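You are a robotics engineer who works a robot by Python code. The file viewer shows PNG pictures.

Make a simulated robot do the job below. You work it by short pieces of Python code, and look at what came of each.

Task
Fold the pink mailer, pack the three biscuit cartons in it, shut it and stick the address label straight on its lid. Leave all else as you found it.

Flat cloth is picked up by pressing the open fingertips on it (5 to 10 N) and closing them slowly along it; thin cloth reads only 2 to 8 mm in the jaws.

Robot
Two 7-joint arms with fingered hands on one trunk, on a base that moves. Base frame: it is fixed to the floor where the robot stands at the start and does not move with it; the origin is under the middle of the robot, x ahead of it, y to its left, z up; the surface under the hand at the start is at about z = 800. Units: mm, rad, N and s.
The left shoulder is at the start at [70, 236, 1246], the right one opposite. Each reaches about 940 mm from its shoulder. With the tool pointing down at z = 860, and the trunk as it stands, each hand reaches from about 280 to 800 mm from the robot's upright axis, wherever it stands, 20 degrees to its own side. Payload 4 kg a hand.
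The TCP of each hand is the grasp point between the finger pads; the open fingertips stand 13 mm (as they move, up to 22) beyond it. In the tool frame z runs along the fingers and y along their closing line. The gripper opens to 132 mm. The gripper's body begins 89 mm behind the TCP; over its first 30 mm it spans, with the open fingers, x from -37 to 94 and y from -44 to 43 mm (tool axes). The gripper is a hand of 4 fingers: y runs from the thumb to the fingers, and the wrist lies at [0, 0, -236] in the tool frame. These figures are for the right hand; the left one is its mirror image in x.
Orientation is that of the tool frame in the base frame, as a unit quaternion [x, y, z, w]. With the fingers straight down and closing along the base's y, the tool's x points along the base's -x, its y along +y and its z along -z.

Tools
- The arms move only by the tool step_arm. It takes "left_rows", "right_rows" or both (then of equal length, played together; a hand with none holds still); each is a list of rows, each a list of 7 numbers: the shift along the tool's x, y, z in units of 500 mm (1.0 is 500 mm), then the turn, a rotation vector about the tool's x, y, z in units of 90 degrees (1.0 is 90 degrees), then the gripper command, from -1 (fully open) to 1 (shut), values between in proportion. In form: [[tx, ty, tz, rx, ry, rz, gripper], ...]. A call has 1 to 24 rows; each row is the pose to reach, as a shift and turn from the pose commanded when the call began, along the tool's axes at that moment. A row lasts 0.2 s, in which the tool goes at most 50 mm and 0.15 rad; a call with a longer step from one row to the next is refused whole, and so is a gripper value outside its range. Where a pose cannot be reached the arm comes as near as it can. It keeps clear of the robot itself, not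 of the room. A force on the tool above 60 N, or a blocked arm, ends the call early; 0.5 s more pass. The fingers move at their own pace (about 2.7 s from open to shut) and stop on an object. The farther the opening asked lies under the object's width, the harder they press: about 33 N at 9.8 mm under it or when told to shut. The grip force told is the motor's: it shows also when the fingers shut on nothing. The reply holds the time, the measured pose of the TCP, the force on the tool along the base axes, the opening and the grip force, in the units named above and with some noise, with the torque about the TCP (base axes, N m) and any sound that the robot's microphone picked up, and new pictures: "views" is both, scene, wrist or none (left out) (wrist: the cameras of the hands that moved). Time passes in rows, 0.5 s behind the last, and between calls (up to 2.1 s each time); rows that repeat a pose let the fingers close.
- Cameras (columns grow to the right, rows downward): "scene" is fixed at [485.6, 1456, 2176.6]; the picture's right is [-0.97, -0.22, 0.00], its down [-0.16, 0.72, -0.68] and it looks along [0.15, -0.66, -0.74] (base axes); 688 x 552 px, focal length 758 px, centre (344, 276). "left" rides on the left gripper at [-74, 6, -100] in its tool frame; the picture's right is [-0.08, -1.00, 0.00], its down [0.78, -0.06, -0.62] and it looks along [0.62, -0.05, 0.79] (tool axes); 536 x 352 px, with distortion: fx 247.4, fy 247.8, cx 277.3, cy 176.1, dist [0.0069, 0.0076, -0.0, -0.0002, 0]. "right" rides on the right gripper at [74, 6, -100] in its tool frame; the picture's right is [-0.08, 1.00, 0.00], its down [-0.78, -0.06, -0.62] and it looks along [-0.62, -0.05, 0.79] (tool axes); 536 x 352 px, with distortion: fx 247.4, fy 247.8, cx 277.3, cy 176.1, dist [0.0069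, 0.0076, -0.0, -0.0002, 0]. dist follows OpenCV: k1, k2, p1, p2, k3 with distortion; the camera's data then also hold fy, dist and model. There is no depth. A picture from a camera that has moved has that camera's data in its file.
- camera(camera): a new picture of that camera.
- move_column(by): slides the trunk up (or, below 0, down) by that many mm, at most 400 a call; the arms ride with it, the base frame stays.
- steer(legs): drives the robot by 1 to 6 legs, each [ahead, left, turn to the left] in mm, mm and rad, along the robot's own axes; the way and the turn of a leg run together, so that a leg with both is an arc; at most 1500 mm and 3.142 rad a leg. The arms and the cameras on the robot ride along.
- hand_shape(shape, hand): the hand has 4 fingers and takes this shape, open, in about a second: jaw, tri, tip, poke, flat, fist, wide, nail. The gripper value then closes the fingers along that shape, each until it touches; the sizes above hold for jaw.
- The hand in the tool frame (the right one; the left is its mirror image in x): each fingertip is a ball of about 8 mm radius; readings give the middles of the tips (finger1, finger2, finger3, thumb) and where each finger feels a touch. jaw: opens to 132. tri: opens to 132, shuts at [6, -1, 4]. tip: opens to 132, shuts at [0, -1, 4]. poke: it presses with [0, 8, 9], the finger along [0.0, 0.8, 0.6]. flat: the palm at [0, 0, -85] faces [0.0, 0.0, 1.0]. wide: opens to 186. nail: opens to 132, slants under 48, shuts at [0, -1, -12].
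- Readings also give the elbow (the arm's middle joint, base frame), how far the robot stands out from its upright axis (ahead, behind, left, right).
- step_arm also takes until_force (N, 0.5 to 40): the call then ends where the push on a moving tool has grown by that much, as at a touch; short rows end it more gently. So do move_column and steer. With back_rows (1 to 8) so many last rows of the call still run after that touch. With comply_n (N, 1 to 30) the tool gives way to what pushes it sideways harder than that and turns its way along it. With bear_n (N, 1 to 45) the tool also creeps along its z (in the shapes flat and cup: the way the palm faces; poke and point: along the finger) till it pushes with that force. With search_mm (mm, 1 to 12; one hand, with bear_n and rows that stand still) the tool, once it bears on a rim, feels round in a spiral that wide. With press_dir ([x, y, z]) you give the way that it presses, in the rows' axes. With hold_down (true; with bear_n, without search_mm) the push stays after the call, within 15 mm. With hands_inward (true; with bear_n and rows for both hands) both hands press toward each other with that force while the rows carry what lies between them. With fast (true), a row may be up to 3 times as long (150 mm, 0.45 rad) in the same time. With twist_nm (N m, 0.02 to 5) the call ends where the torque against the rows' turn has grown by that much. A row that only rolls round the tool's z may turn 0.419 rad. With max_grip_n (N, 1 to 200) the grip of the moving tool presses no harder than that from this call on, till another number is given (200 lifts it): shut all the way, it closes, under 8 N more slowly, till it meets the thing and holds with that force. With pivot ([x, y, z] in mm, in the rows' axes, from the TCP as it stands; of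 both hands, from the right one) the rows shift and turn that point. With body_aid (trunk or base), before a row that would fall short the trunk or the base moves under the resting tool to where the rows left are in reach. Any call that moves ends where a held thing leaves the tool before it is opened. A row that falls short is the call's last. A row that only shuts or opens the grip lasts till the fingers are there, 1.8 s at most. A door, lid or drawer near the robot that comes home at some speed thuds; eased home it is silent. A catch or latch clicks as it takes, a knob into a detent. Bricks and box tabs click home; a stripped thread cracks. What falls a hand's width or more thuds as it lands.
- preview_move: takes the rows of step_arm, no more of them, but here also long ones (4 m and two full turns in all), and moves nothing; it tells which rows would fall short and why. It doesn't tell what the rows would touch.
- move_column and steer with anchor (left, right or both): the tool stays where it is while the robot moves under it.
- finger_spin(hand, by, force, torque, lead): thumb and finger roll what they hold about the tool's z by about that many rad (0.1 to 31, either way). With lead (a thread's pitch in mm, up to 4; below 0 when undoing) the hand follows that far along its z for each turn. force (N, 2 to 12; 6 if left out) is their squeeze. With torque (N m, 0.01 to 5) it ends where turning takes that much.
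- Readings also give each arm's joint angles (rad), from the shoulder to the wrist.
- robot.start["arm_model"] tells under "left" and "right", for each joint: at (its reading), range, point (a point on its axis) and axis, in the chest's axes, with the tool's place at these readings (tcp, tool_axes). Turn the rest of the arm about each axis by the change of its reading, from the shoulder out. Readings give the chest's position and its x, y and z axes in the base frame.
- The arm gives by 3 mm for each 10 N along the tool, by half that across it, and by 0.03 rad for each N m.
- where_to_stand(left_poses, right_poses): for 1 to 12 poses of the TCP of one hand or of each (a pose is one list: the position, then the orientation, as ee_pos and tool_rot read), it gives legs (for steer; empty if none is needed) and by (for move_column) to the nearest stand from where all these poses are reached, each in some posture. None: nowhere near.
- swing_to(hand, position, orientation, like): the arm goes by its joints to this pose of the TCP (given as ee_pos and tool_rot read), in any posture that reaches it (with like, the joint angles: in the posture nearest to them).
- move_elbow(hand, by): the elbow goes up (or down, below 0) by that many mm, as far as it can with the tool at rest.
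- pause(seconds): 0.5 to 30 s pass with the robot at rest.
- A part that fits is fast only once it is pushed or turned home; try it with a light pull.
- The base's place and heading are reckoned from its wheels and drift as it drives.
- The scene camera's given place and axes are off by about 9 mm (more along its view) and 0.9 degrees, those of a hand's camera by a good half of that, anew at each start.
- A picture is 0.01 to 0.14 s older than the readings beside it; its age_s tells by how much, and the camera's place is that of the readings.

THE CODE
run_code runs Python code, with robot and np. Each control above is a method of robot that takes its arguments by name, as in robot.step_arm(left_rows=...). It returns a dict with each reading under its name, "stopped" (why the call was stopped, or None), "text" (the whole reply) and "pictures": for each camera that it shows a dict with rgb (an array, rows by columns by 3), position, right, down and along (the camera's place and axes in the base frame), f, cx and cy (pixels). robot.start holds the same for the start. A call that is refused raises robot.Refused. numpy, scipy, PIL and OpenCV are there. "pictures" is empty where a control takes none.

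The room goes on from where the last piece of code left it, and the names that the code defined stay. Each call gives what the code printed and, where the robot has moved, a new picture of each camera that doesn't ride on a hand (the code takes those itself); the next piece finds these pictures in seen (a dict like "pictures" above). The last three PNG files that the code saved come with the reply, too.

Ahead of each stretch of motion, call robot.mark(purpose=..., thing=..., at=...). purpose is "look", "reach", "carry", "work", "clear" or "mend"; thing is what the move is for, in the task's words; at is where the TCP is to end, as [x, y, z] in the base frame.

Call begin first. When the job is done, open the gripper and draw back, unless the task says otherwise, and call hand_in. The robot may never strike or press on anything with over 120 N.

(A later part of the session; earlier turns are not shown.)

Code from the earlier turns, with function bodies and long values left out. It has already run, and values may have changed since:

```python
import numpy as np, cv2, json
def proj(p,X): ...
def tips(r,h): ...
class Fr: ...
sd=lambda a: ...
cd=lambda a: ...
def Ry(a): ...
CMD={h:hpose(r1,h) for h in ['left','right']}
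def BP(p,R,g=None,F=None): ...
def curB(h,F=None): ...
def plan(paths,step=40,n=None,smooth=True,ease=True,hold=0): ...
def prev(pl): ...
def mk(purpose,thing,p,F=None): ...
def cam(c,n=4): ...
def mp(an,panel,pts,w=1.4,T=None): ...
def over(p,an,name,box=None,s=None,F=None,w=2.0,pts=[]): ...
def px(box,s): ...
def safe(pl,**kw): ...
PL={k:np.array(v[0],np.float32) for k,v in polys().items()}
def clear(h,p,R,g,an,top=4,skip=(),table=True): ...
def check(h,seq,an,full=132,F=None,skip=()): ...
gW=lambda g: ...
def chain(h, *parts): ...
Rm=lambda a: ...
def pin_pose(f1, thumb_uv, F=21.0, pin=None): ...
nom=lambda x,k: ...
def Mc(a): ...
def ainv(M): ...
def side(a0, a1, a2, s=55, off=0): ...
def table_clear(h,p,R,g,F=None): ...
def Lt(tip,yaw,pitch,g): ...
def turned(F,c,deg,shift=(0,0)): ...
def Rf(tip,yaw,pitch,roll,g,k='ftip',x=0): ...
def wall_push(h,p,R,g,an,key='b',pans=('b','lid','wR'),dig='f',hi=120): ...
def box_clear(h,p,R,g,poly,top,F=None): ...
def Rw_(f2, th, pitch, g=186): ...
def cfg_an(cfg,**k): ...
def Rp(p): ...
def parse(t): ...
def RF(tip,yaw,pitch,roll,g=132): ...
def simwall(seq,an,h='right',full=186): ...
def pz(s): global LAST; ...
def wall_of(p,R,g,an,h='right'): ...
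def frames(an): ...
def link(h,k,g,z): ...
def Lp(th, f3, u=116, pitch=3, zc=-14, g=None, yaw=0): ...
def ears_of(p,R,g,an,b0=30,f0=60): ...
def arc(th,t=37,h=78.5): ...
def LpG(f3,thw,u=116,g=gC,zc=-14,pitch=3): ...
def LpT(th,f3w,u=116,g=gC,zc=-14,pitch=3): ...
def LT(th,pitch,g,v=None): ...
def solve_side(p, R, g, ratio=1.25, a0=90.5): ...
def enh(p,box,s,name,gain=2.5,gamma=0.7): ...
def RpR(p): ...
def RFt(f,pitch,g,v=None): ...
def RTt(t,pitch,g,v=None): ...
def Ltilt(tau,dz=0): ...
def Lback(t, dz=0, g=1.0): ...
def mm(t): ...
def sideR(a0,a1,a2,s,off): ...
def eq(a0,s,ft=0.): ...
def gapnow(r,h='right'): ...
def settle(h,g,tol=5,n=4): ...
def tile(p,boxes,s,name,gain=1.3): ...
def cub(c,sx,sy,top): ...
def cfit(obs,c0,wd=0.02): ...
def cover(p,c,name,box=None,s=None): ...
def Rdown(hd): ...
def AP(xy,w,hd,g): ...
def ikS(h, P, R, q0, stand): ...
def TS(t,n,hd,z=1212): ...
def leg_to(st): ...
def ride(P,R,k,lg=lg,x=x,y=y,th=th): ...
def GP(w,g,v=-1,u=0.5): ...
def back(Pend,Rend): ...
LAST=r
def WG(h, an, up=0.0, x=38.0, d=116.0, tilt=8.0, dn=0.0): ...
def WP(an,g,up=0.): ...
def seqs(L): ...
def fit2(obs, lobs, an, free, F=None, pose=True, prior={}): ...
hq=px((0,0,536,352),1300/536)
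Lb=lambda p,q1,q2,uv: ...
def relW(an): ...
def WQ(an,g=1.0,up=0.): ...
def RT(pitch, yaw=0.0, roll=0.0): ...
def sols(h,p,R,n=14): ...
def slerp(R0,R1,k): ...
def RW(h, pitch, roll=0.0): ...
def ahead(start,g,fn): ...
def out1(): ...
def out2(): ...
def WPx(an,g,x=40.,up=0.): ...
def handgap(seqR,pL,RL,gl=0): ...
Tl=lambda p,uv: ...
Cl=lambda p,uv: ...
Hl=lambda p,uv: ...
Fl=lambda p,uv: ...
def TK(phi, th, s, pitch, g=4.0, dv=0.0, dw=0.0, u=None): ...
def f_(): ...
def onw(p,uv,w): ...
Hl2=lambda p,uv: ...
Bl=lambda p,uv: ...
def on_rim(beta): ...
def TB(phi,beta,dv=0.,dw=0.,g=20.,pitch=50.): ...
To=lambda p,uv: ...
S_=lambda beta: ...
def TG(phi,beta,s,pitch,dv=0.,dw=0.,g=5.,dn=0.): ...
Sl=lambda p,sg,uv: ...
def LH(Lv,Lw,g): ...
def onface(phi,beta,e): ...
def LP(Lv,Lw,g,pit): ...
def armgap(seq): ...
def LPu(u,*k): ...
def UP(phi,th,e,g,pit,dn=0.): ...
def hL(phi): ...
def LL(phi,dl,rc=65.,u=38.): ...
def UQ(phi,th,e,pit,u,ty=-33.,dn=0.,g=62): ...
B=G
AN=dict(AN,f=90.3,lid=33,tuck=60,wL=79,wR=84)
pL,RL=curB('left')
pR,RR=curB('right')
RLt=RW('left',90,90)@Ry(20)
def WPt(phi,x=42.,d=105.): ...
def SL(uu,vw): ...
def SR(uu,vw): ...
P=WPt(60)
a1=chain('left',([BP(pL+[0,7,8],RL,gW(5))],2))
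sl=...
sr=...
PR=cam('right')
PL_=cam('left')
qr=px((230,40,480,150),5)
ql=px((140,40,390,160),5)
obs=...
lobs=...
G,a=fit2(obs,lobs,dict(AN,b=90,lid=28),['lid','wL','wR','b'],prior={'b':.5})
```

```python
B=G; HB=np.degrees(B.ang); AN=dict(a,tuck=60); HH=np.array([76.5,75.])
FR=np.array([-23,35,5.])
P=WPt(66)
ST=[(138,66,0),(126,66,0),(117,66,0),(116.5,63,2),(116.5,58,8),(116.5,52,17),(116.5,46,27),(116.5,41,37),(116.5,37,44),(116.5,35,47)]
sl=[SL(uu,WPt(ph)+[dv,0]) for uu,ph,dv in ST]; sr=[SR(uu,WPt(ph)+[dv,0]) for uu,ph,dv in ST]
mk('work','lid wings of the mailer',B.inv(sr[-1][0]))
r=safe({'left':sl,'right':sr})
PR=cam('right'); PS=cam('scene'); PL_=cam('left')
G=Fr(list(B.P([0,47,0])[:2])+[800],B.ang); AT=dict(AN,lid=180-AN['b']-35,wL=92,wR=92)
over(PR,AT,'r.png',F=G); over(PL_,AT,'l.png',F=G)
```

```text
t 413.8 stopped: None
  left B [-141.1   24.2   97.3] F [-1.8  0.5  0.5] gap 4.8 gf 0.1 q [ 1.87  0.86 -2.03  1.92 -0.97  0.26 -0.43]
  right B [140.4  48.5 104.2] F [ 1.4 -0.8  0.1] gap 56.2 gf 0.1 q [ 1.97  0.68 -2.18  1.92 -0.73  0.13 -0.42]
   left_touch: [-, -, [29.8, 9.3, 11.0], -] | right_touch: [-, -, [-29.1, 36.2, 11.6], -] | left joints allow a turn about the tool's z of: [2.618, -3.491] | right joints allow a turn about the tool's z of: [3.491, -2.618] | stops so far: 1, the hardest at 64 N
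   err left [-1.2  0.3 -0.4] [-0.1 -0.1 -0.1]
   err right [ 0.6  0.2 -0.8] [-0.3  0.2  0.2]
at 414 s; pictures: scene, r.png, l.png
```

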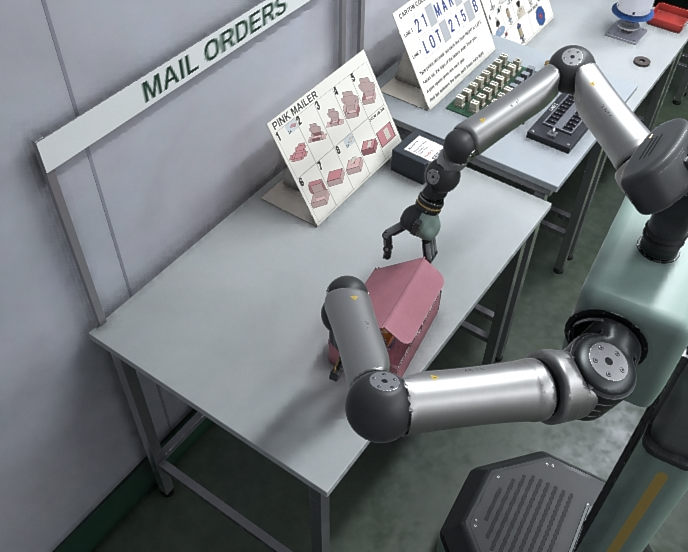

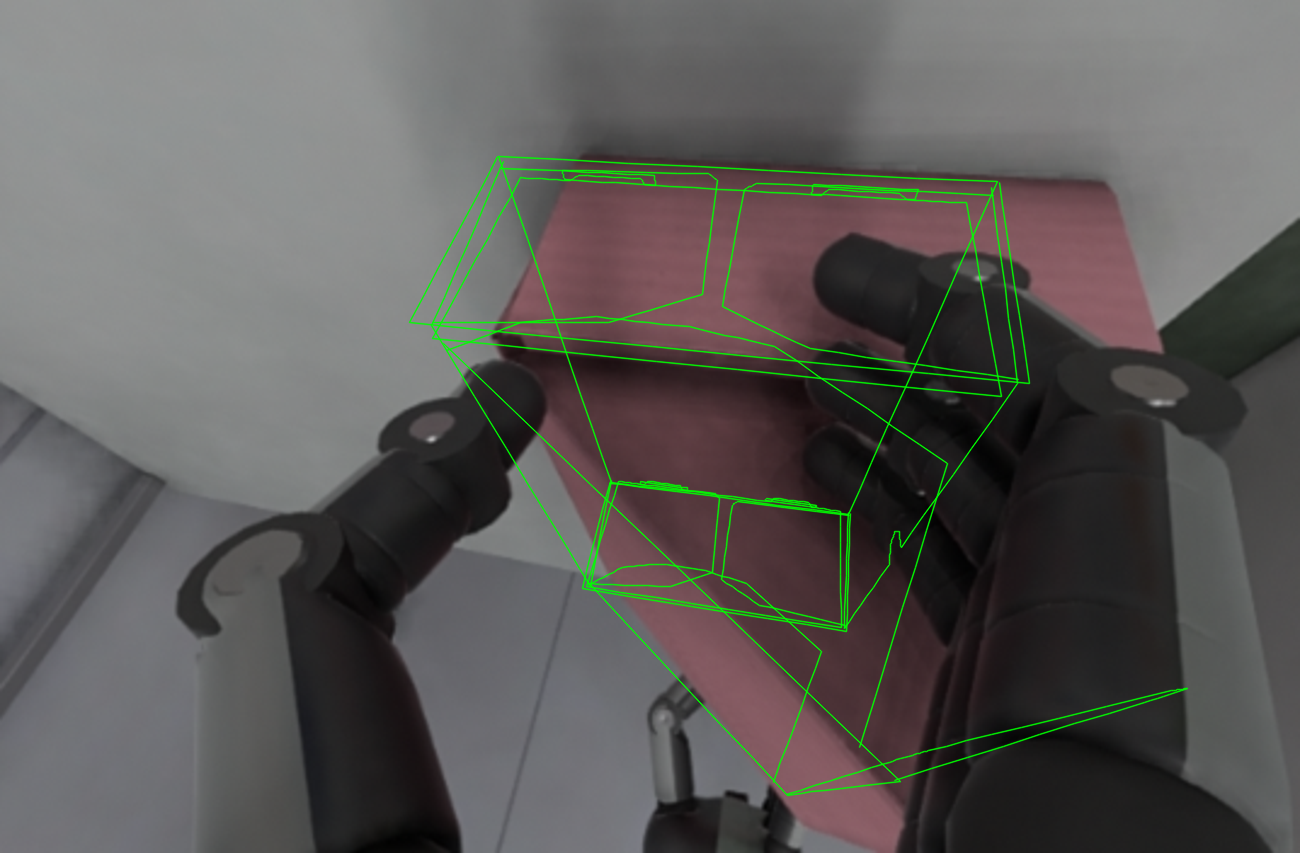

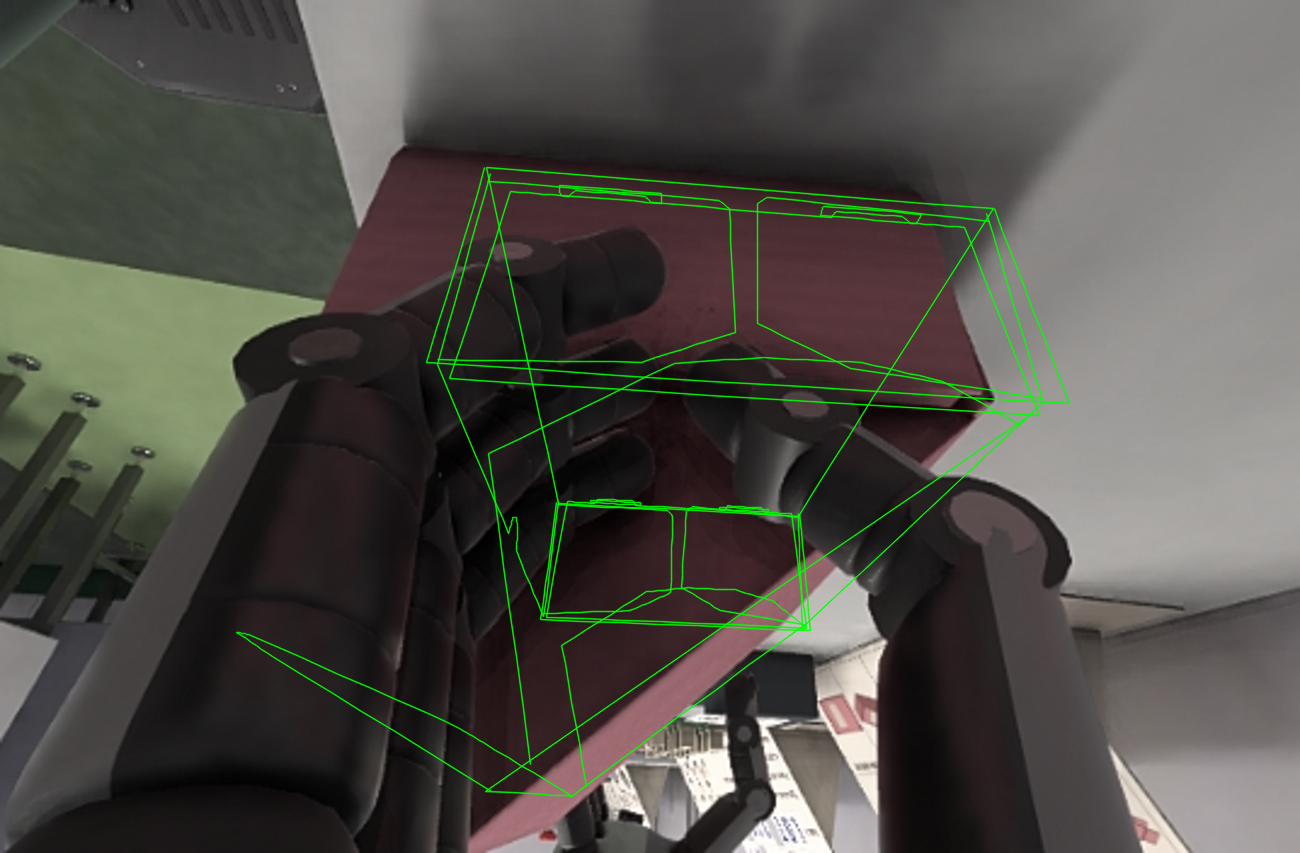

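```python
enh(PR,(190,40,490,352),3.6,'r.png',2.2,0.8); enh(PL_,(120,40,420,352),3.6,'l.png',2.8,0.75); enh(PS,(330,240,470,390),7,'s.png',1.3,0.9)
```

```text
at 414 s; pictures: r.png, l.png, s.png
```

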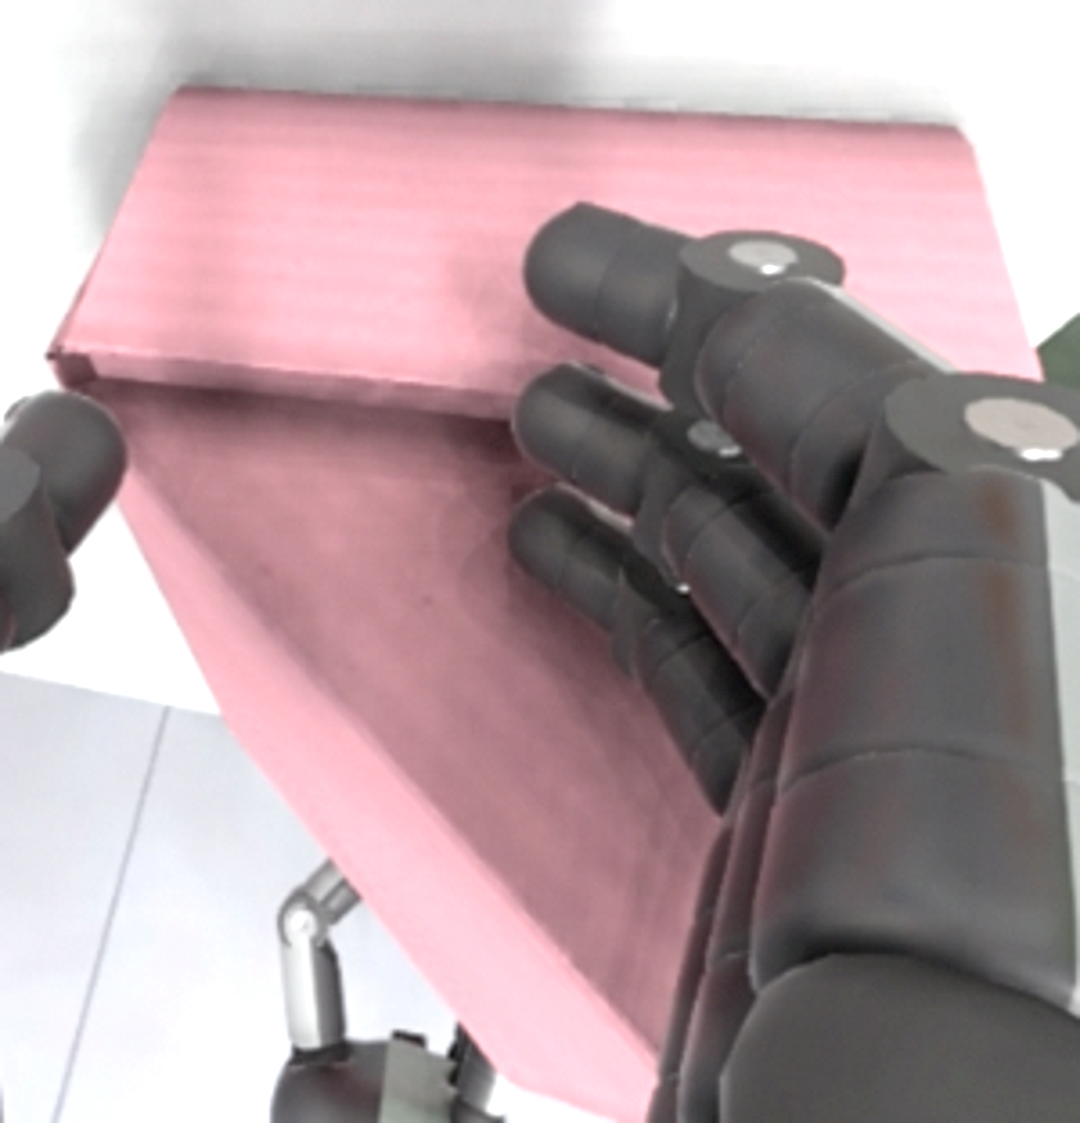

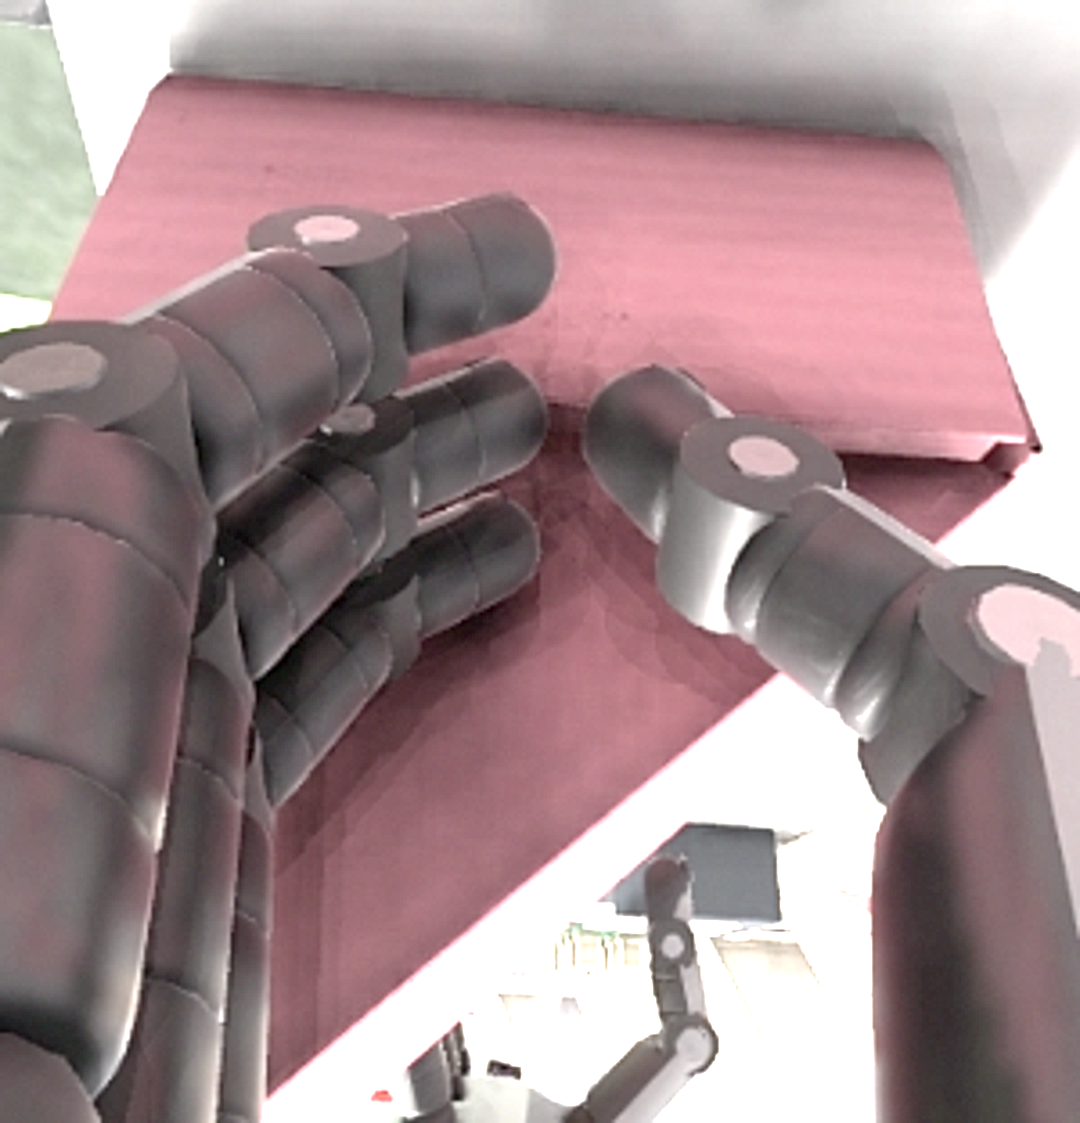

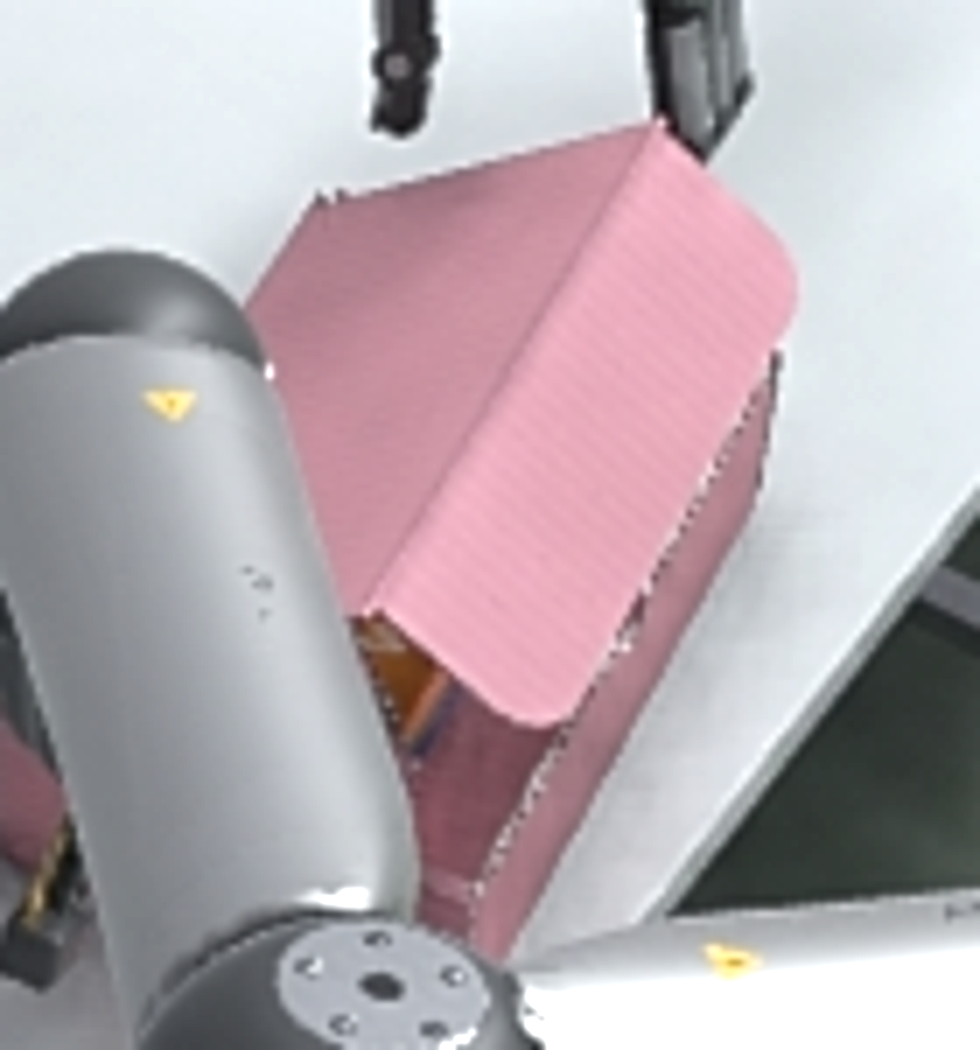

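```python
qr=px((190,40,490,352),3.6); ql=px((120,40,420,352),3.6)
obs=[(PR,'base',(124,79,1),qr(178,88)),(PR,'base',(124,-79,1),qr(965,130)),(PR,'base',(125.5,80,77),qr(62,348)),
     (PL_,'base',(-124,-79,1),ql(163,76)),(PL_,'base',(-124,79,1),ql(935,142)),(PL_,'base',(-125.5,80,77),ql(1027,440)),
     (PR,'b',(121,152.8,0),qr(47,355)),(PL_,'b',(-121,152.8,0),ql(1043,449)),(PR,'lid',(-113,307.4,0),qr(515,1083))]
LE=lambda p,s,uv:(p,'lid',(s*113,160,0),(s*113,300,0),uv)
lobs=[LE(PR,-1,qr(225,722)),LE(PR,-1,qr(480,1050)),LE(PR,1,qr(400,770)),LE(PR,1,qr(650,1060)),LE(PL_,-1,ql(770,680)),LE(PL_,-1,ql(275,1095))]
G,a=fit2(obs,lobs,dict(AN,b=88,lid=52,wL=92,wR=92,tuck=62),['lid','b'])
print('phi',180-a['b']-a['lid'],'hinge',mp(a,'lid',[(0,152.8)])[0].round(1))
over(PR,a,'r.png',F=G); over(PS,a,'s.png',(330,240,470,390),7,F=G)
for h in ('left','right'): print(h,G.inv(tips(LAST,h)).round(1).tolist())
```

```text
res [ 0.2 -0.7 -4.4  1.   0.2 -2.3 -1.2 -1.8 -2.   0.6 -0.8 -1.1 -0.2 -3.
 -1.6 -1.8 -3.9  0.4 -1.5 -1.1  1.   1.4 -0.6  0.3  0.4 -0.1 -0. ]
shift [-1.6 19.9  0. ] turn -0.86 {'lid': 53.5, 'b': 86.3}
phi 40.21882814836052 hinge [ 0.  84.  74.8]
left [[-158.7, -9.5, 84.9], [-137.1, -7.7, 92.1], [-116.0, -7.3, 100.4], [-138.2, 14.3, 93.6]]
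right [[162.3, -1.7, 83.9], [140.6, -3.3, 91.9], [118.7, -5.5, 99.1], [140.5, 69.2, 109.5]]
at 414 s; pictures: r.png, s.png
```

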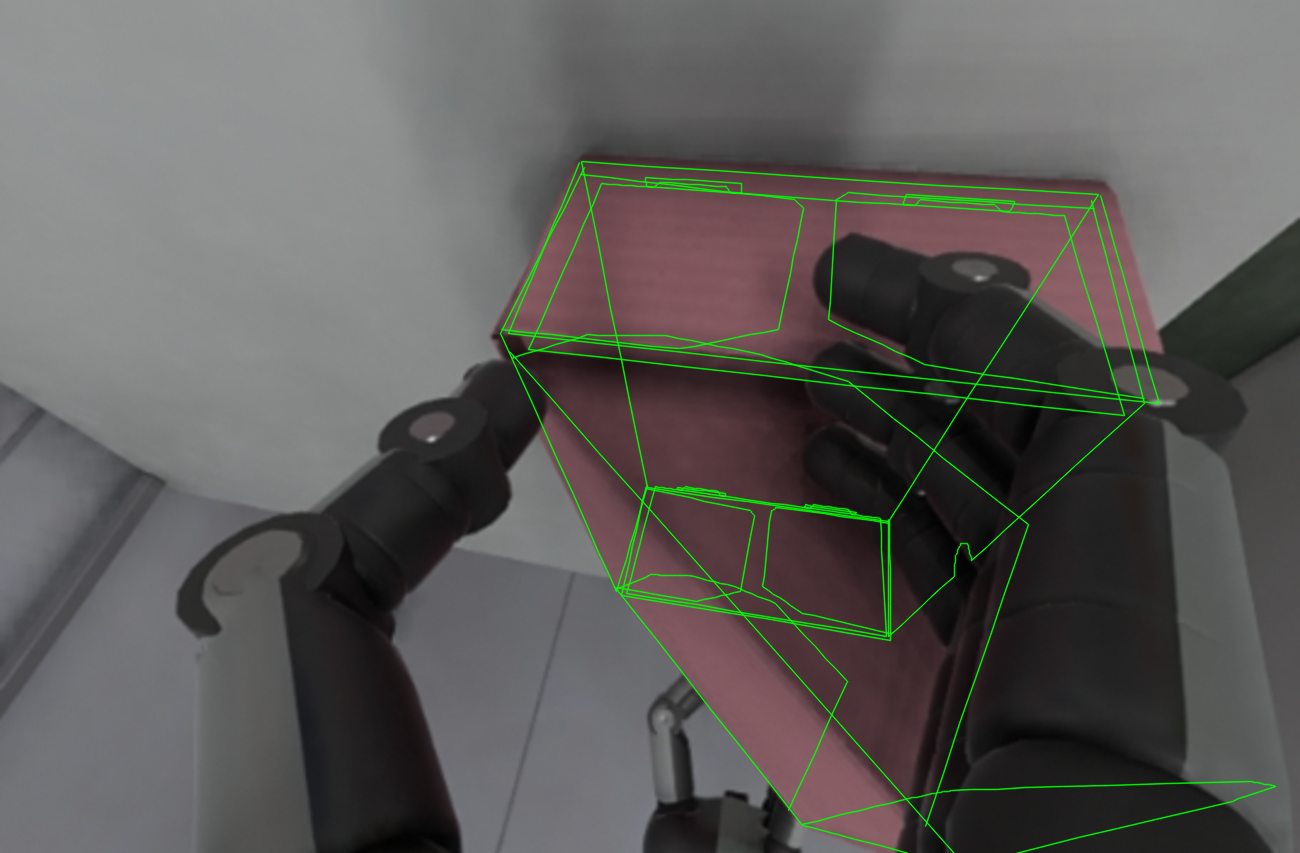

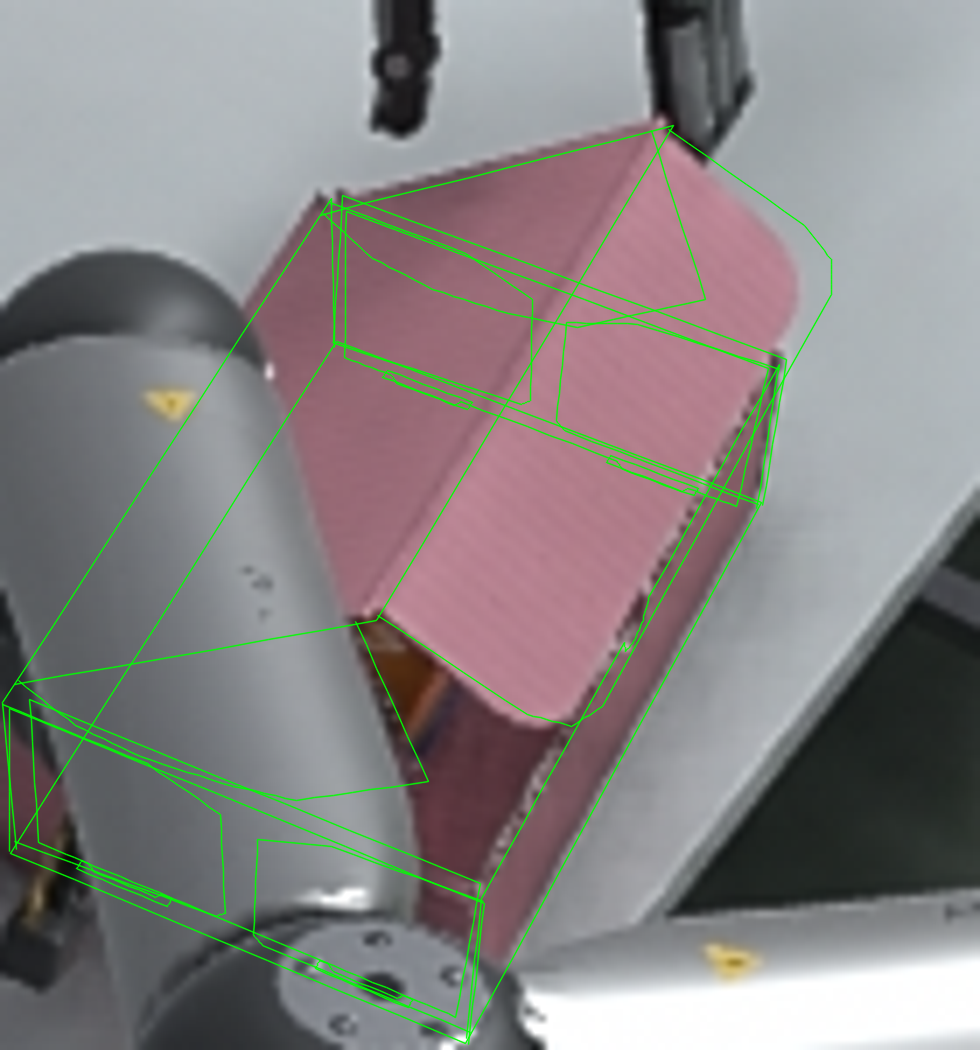

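```python
import inspect
B=G; AN=dict(a); HH=np.array([84.,74.8])
print(AN)
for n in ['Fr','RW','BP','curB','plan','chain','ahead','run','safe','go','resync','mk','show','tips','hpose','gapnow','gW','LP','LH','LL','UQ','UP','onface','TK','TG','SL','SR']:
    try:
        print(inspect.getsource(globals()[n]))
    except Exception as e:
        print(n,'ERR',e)
```

```text
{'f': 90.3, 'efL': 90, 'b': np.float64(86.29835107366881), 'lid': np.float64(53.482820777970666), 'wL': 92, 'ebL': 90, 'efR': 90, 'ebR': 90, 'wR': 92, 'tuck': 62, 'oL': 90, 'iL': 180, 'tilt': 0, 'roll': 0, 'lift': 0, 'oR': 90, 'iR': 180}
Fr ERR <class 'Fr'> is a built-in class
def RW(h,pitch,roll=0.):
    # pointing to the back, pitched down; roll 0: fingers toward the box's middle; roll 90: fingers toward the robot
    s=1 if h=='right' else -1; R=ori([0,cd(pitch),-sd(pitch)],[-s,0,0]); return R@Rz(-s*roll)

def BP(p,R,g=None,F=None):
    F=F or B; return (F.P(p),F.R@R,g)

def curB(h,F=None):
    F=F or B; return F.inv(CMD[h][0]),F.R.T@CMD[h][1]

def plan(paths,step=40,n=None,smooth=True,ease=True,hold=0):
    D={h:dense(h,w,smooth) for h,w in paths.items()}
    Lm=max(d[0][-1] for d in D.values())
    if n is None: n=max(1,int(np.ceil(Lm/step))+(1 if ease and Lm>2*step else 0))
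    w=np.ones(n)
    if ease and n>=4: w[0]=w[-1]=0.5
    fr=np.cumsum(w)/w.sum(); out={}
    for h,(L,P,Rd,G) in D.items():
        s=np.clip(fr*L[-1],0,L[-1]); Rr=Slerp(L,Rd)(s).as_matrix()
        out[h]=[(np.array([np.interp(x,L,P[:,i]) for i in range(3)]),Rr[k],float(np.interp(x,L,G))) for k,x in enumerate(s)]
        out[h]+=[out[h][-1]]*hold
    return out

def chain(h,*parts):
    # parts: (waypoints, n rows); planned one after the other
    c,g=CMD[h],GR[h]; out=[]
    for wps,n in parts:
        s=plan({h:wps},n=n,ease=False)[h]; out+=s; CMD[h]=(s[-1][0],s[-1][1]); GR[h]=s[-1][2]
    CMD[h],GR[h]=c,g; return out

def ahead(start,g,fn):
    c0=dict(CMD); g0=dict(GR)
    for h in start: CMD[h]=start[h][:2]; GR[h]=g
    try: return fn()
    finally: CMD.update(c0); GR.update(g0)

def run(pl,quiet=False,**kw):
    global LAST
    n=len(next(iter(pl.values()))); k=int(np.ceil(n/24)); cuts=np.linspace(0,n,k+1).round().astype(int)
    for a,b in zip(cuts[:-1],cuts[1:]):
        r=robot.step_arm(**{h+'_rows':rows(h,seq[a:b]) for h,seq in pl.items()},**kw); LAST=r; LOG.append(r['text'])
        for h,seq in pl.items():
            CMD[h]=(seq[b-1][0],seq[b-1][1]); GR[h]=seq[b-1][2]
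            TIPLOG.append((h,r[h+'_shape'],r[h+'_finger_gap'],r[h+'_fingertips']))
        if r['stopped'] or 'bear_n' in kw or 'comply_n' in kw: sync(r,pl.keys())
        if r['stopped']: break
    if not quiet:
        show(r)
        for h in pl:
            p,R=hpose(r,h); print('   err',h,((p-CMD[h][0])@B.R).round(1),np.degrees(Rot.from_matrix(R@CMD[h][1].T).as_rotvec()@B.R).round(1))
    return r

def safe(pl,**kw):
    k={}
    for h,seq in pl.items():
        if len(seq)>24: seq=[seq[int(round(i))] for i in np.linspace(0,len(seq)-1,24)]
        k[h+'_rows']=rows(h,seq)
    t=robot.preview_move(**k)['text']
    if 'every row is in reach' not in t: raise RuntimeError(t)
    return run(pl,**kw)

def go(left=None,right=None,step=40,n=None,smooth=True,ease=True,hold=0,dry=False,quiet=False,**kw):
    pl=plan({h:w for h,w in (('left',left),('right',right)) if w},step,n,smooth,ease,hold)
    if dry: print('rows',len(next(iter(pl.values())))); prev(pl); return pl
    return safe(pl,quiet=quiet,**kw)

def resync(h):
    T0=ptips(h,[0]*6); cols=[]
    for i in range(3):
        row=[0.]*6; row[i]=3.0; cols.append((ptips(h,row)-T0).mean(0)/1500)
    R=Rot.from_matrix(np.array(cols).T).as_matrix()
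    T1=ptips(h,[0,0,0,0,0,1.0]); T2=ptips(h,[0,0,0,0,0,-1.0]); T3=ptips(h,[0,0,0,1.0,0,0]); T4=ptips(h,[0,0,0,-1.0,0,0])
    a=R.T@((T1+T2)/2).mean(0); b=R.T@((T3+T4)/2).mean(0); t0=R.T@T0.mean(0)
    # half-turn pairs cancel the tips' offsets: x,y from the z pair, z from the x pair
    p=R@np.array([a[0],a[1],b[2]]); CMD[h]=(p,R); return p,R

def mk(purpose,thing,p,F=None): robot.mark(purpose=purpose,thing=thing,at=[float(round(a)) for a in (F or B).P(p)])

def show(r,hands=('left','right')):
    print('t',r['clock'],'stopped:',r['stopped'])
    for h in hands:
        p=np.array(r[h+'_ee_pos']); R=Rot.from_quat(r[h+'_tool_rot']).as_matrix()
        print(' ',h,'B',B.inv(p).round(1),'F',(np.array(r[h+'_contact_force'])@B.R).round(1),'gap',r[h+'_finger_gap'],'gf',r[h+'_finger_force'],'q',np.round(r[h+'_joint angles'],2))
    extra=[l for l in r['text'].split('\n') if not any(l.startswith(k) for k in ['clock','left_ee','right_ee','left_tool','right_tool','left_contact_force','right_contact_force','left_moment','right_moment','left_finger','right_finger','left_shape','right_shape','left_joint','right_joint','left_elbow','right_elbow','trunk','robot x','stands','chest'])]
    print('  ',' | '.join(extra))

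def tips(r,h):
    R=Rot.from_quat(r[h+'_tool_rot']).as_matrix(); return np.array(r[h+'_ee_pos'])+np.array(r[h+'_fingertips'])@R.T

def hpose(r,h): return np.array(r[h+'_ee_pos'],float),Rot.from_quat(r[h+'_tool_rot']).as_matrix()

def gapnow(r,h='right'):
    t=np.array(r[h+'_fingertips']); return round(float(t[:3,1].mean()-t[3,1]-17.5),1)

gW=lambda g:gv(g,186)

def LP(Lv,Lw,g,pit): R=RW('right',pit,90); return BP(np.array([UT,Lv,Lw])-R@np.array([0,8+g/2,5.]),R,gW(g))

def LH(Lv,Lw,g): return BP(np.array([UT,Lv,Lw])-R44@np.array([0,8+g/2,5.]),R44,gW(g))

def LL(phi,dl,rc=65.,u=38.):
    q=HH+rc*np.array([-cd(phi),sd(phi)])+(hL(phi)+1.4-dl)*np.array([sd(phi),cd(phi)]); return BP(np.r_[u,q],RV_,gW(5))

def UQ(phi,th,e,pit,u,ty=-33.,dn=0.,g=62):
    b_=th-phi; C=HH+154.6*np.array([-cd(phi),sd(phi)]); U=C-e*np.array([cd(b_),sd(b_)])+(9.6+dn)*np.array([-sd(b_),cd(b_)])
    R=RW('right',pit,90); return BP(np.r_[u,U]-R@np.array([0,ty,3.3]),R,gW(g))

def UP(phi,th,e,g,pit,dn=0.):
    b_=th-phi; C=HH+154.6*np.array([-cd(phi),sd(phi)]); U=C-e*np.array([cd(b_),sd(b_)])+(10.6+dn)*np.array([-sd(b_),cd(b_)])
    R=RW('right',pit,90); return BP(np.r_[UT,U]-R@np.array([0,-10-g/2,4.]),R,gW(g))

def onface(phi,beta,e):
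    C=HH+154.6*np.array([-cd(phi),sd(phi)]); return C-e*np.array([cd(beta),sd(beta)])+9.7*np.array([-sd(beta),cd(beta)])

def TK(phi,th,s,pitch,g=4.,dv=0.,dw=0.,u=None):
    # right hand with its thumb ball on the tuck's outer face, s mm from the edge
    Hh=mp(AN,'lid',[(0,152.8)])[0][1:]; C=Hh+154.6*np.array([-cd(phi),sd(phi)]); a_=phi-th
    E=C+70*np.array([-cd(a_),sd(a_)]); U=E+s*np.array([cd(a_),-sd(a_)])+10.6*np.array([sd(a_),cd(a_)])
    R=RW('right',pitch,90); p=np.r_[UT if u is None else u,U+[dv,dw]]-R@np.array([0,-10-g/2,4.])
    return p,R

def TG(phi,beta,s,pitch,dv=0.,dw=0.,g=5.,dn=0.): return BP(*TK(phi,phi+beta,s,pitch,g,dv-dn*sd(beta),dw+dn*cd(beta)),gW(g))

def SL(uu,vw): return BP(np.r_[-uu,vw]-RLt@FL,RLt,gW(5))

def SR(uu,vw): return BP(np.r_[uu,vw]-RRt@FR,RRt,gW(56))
at 414 s; pictures: none, as the robot has not moved
```

```python
PS=cam('scene'); PLc=cam('left'); PRc=cam('right')
print(proj(PS,B.P([0,0,50])))
c=proj(PS,B.P([0,0,50])).ravel()
bx=(int(c[0]-110),int(c[1]-90),int(c[0]+110),int(c[1]+90))
enh(PS,bx,5,'s.png',1.2,0.9)
enh(PLc,(0,0,536,352),2.2,'l.png',1.3,0.8)
enh(PRc,(0,0,536,352),2.2,'r.png',1.3,0.8)
print(curB('left'),curB('right'))
```

```text
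[387.29951627 322.38741774]
(array([-138.30802667,    1.92696987,   97.65313976]), array([[ 9.39587072e-01,  1.49877443e-02,  3.41981727e-01],
       [ 1.40838727e-02, -9.99887677e-01,  5.12611045e-03],
       [ 3.42020143e-01, -6.12323400e-17, -9.39692621e-01]])) (array([140.94101628,  30.50932386, 104.99927735]), array([[ 0.93852129,  0.01466023, -0.34490993],
       [ 0.08518587, -0.97803773,  0.19022503],
       [-0.33454618, -0.20791169, -0.91915808]]))
at 414 s; pictures: s.png, l.png, r.png
```

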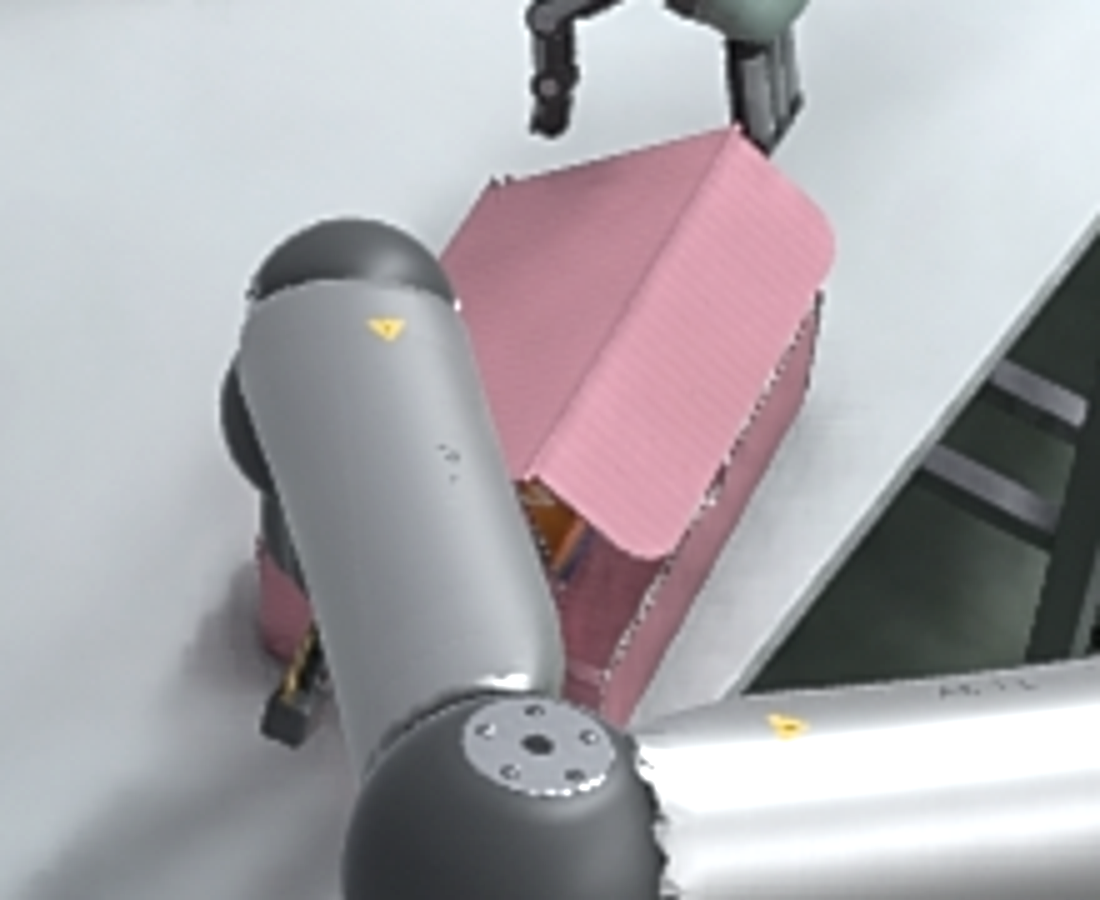

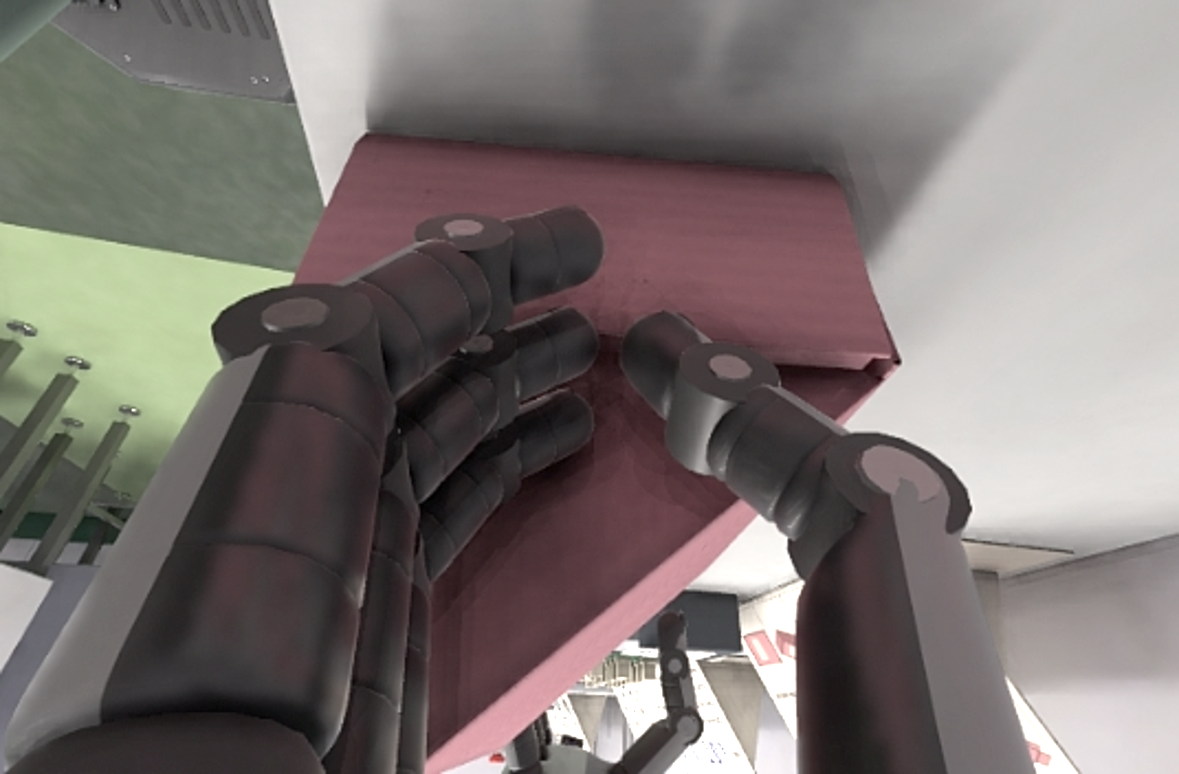

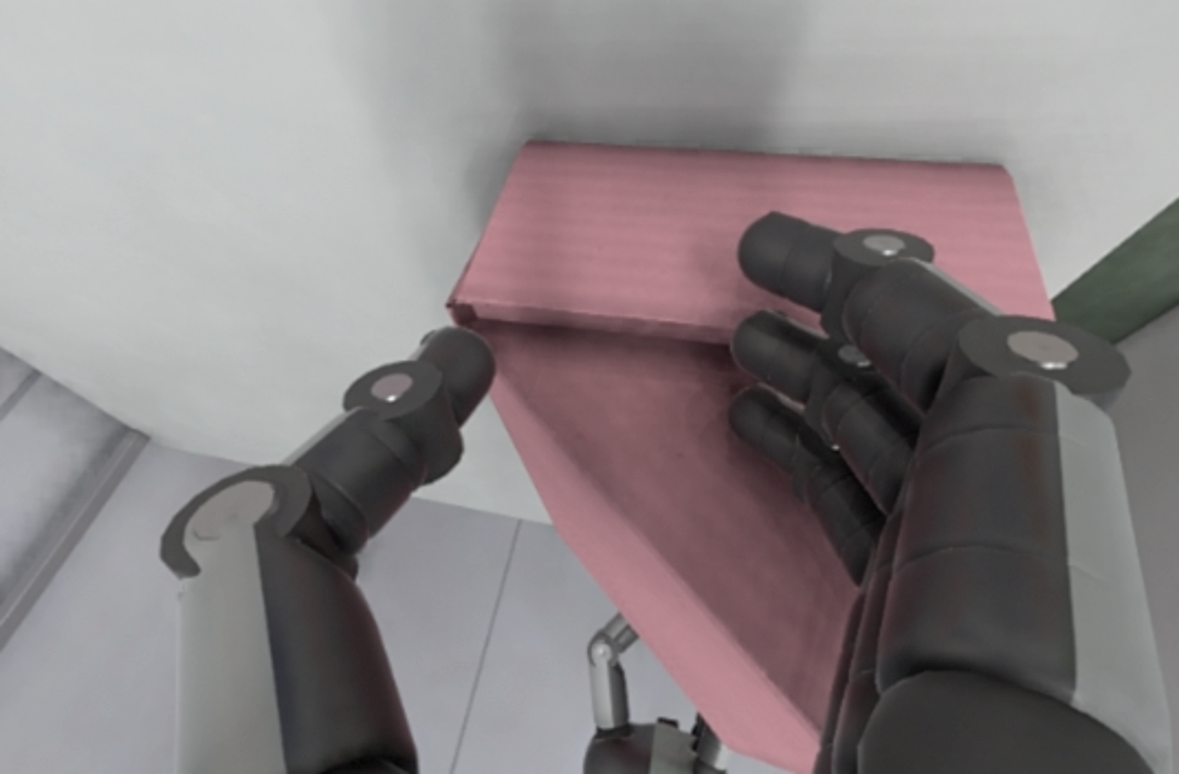

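```python
print({k:np.round(v.reshape(-1,2),1).tolist() for k,v in PL.items() if k in('tuck','wR','lid')})
print('hinge',mp(AN,'lid',[(0,152.8)]),mp(AN,'lid',[(0,152.8,0)]),'rim',mp(AN,'f',[(0,-152.8)]))
UT=30.
def anp(phi,th): return dict(AN,lid=180-AN['b']-phi,tuck=th)
def PN(phi,th,e,g,pit=None,dl=0.,dn=0.,u=None):
    # fingers on the tuck at e; pitch so that the thumb lies dl above the lid
    Pf=onface(phi,th-phi,e)+dn*np.array([-sd(th-phi),cd(th-phi)]); C=HH+154.6*np.array([-cd(phi),sd(phi)]); n=np.array([sd(phi),cd(phi)]); L=g+18
    if pit is None: pit=phi+np.degrees(np.arccos(np.clip((10.6+dl-(Pf-C)@n)/L,-1,1)))
    R=RW('right',pit,90); th_=Pf+L*np.array([sd(pit),cd(pit)])
    PN.info=dict(pit=round(pit,1),Pf=Pf.round(1),th=th_.round(1),d=round((th_-C)@np.array([cd(phi),-sd(phi)]),1),h=round((th_-C)@n-10.6,1),tip=(C-70*np.array([cd(th-phi),sd(th-phi)])).round(1))
    return BP(np.r_[UT if u is None else u,Pf]-R@np.array([0,8+g/2,5.]),R,gW(g))
for phi,th,e,pit in [(40,65,42,70),(39,80,42,70),(38,95,42,68),(37,110,42,None),(33,115,42,None),(27,115,42,None),(23,112,42,None),(20,105,42,None),(18,100,42,None)]:
    p=PN(phi,th,e,44,pit); print(phi,th,PN.info,clear('right',B.inv(p[0]),B.R.T@p[1],44,anp(phi,th),3))
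print(tips(LAST,'right').round(1), LAST['left_elbow'],LAST['right_elbow'])
```

```text
{'lid': [[-111.5, 152.8000030517578], [-111.5, 307.3999938964844], [111.5, 307.3999938964844], [111.5, 152.8000030517578]], 'tuck': [[-109.5, 307.3999938964844], [-108.5, 359.3999938964844], [-103.0, 372.3999938964844], [-91.0, 377.3999938964844], [91.0, 377.3999938964844], [103.0, 372.3999938964844], [108.5, 359.3999938964844], [109.5, 307.3999938964844]], 'wR': [[111.5, 299.0], [177.3000030517578, 277.70001220703125], [177.3000030517578, 222.6999969482422], [166.0, 200.0], [150.0, 177.0], [133.0, 162.0], [111.5, 155.0]]}
hinge [[ 0.         83.95169162 74.84645279]] [[ 0.         84.85568372 75.91547022]] rim [[  0.         -78.81463306  74.99899111]]
40 65 {'pit': 70, 'Pf': array([-76.6, 165.2]), 'th': array([-18.3, 186.4]), 'd': np.float64(4.5), 'h': np.float64(9.1), 'tip': array([-97.9, 144.6])} [(-0.1, 'tuck', 'f3tip'), (9.2, 'lid', 'thtip'), (63.0, 'wR', 'f1tip')]
39 80 {'pit': 70, 'Pf': array([-74.2, 151.9]), 'th': array([-15.9, 173.1]), 'd': np.float64(15.1), 'h': np.float64(2.9), 'tip': array([-89. , 126.2])} [(-0.1, 'tuck', 'f1tip'), (2.9, 'lid', 'thtip'), (58.4, 'wR', 'f1tip')]
38 95 {'pit': 68, 'Pf': array([-68.8, 140. ]), 'th': array([-11.4, 163.3]), 'd': np.float64(25.0), 'h': np.float64(0.4), 'tip': array([-76. , 111.3])} [(-0.1, 'tuck', 'f2tip'), (0.5, 'lid', 'thtip'), (53.7, 'wR', 'f1tip')]
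37 110 {'pit': np.float64(67.6), 'Pf': array([-61. , 130.5]), 'th': array([ -3.7, 154.2]), 'd': np.float64(36.8), 'h': np.float64(-0.0), 'tip': array([-59.9, 100.9])} [(-0.1, 'tuck', 'f2tip'), (0.1, 'lid', 'thtip'), (49.6, 'f', 'f1tip')]
33 115 {'pit': np.float64(64.7), 'Pf': array([-61.1, 118.8]), 'th': array([ -5.1, 145.3]), 'd': np.float64(41.5), 'h': np.float64(0.0), 'tip': array([-55.4,  89.7])} [(-0.1, 'tuck', 'f3tip'), (0.1, 'lid', 'thtip'), (38.4, 'f', 'f1tip')]
27 115 {'pit': np.float64(58.7), 'Pf': array([-64.9, 103.4]), 'th': array([-11.9, 135.6]), 'd': np.float64(41.5), 'h': np.float64(0.0), 'tip': array([-56.2,  75. ])} [(-0.0, 'tuck', 'f1tip'), (0.1, 'lid', 'thtip'), (22.7, 'f', 'f1tip')]
23 112 {'pit': np.float64(53.9), 'Pf': array([-68.7,  93.4]), 'th': array([-18.6, 129.9]), 'd': np.float64(38.6), 'h': np.float64(0.0), 'tip': array([-59.5,  65.2])} [(-0.0, 'tuck', 'f2tip'), (0.1, 'lid', 'thtip'), (12.0, 'f', 'f1dist')]
20 105 {'pit': np.float64(50.0), 'Pf': array([-74.6,  86.7]), 'th': array([-27.1, 126.5]), 'd': np.float64(32.5), 'h': np.float64(0.0), 'tip': array([-67.4,  57.9])} [(-0.1, 'tuck', 'f2tip'), (0.0, 'lid', 'thtip'), (3.7, 'f', 'f1tip')]
18 100 {'pit': np.float64(48.1), 'Pf': array([-78.5,  82.3]), 'th': array([-32.3, 123.7]), 'd': np.float64(28.8), 'h': np.float64(0.0), 'tip': array([-72.8,  53.3])} [(-1.0, 'f', 'f1tip'), (-0.1, 'tuck', 'f2tip'), (0.0, 'lid', 'thtip')]
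[[571.5 214.6 883.9]
 [575.3 236.  891.9]
 [578.6 257.8 899.1]
 [645.6 218.  909.5]] [551.9, 859.7, 1269.1] [314.0, -27.5, 1306.2]
at 414 s; pictures: none, as the robot has not moved
```

```python
p0,R0=curB('right')
R70=RW('right',70,90)
hov=PN(40,65,42,44,70,dn=24)
print(B.inv(hov[0]))
Rm=slerp(R0,R70,0.5)
w=[BP(p0+[16,-2,6],R0,gW(56)),BP([163,10,160],Rm,gW(50)),BP([150,-25,212],R70,gW(44))]
pl=plan({'right':w},n=9)
for phi in (40,55): print(check('right',pl['right'],anp(phi,65),186)[:3])
prev(pl)
```

```text
[ 30.         -60.25695548 201.92663729]
[(0, 7.1, 'wR', 'f3tip'), (1, 15.1, 'wR', 'f3tip'), (6, 15.7, 'lid', 'f3tip')]
[(0, 7.8, 'wR', 'f3tip'), (8, 10.2, 'tuck', 'f3tip'), (7, 12.9, 'tuck', 'f3tip')]
PREVIEW every row is in reach
right fingertips at the last pose, as now bent (base frame): [[515.0, 218.0, 995.0], [521.0, 240.0, 995.0], [527.0, 262.0, 994.0], [588.0, 223.0, 1022.0]]
at 414 s; pictures: scene
```

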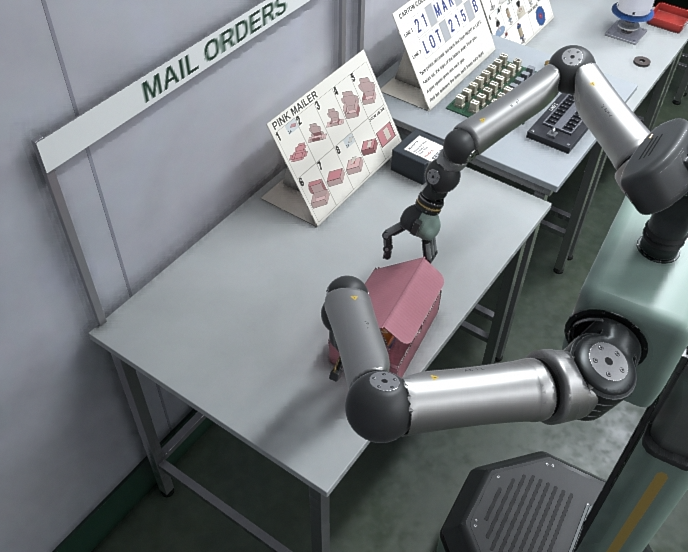

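```python
w=[BP(p0+[16,-2,6],R0,gW(56)),BP([166,8,160],Rm,gW(50)),BP([155,-35,216],R70,gW(44))]
pl=plan({'right':w},n=8)
mk('reach','pink mailer tuck flap',B.inv(PN(40,65,42,44,70)[0]))
r=safe(pl)
PS=cam('scene'); PRc=cam('right'); PLc=cam('left')
over(PRc,anp(40,65),'r.png'); over(PS,anp(40,65),'s.png',bx,5); over(PLc,anp(40,65),'l.png')
```

```text
t 415.9 stopped: None
  left B [-139.5    2.4   97. ] F [ 1.5 -0.3  0. ] gap 4.7 gf 0.2 q [ 1.87  0.86 -2.03  1.92 -0.97  0.26 -0.43]
  right B [156.1 -34.5 216.5] F [-0.8 -0.3  0.2] gap 44.5 gf 0.0 q [ 2.31  0.53 -2.07  2.26 -1.12  0.08  0.06]
   right joints allow a turn about the tool's z of: [2.967, -3.142] | stops so far: 1, the hardest at 64 N
   err right [1.1 0.5 0.5] [ 0.1  0.  -0.1]
at 416 s; pictures: scene, r.png, s.png, l.png
```

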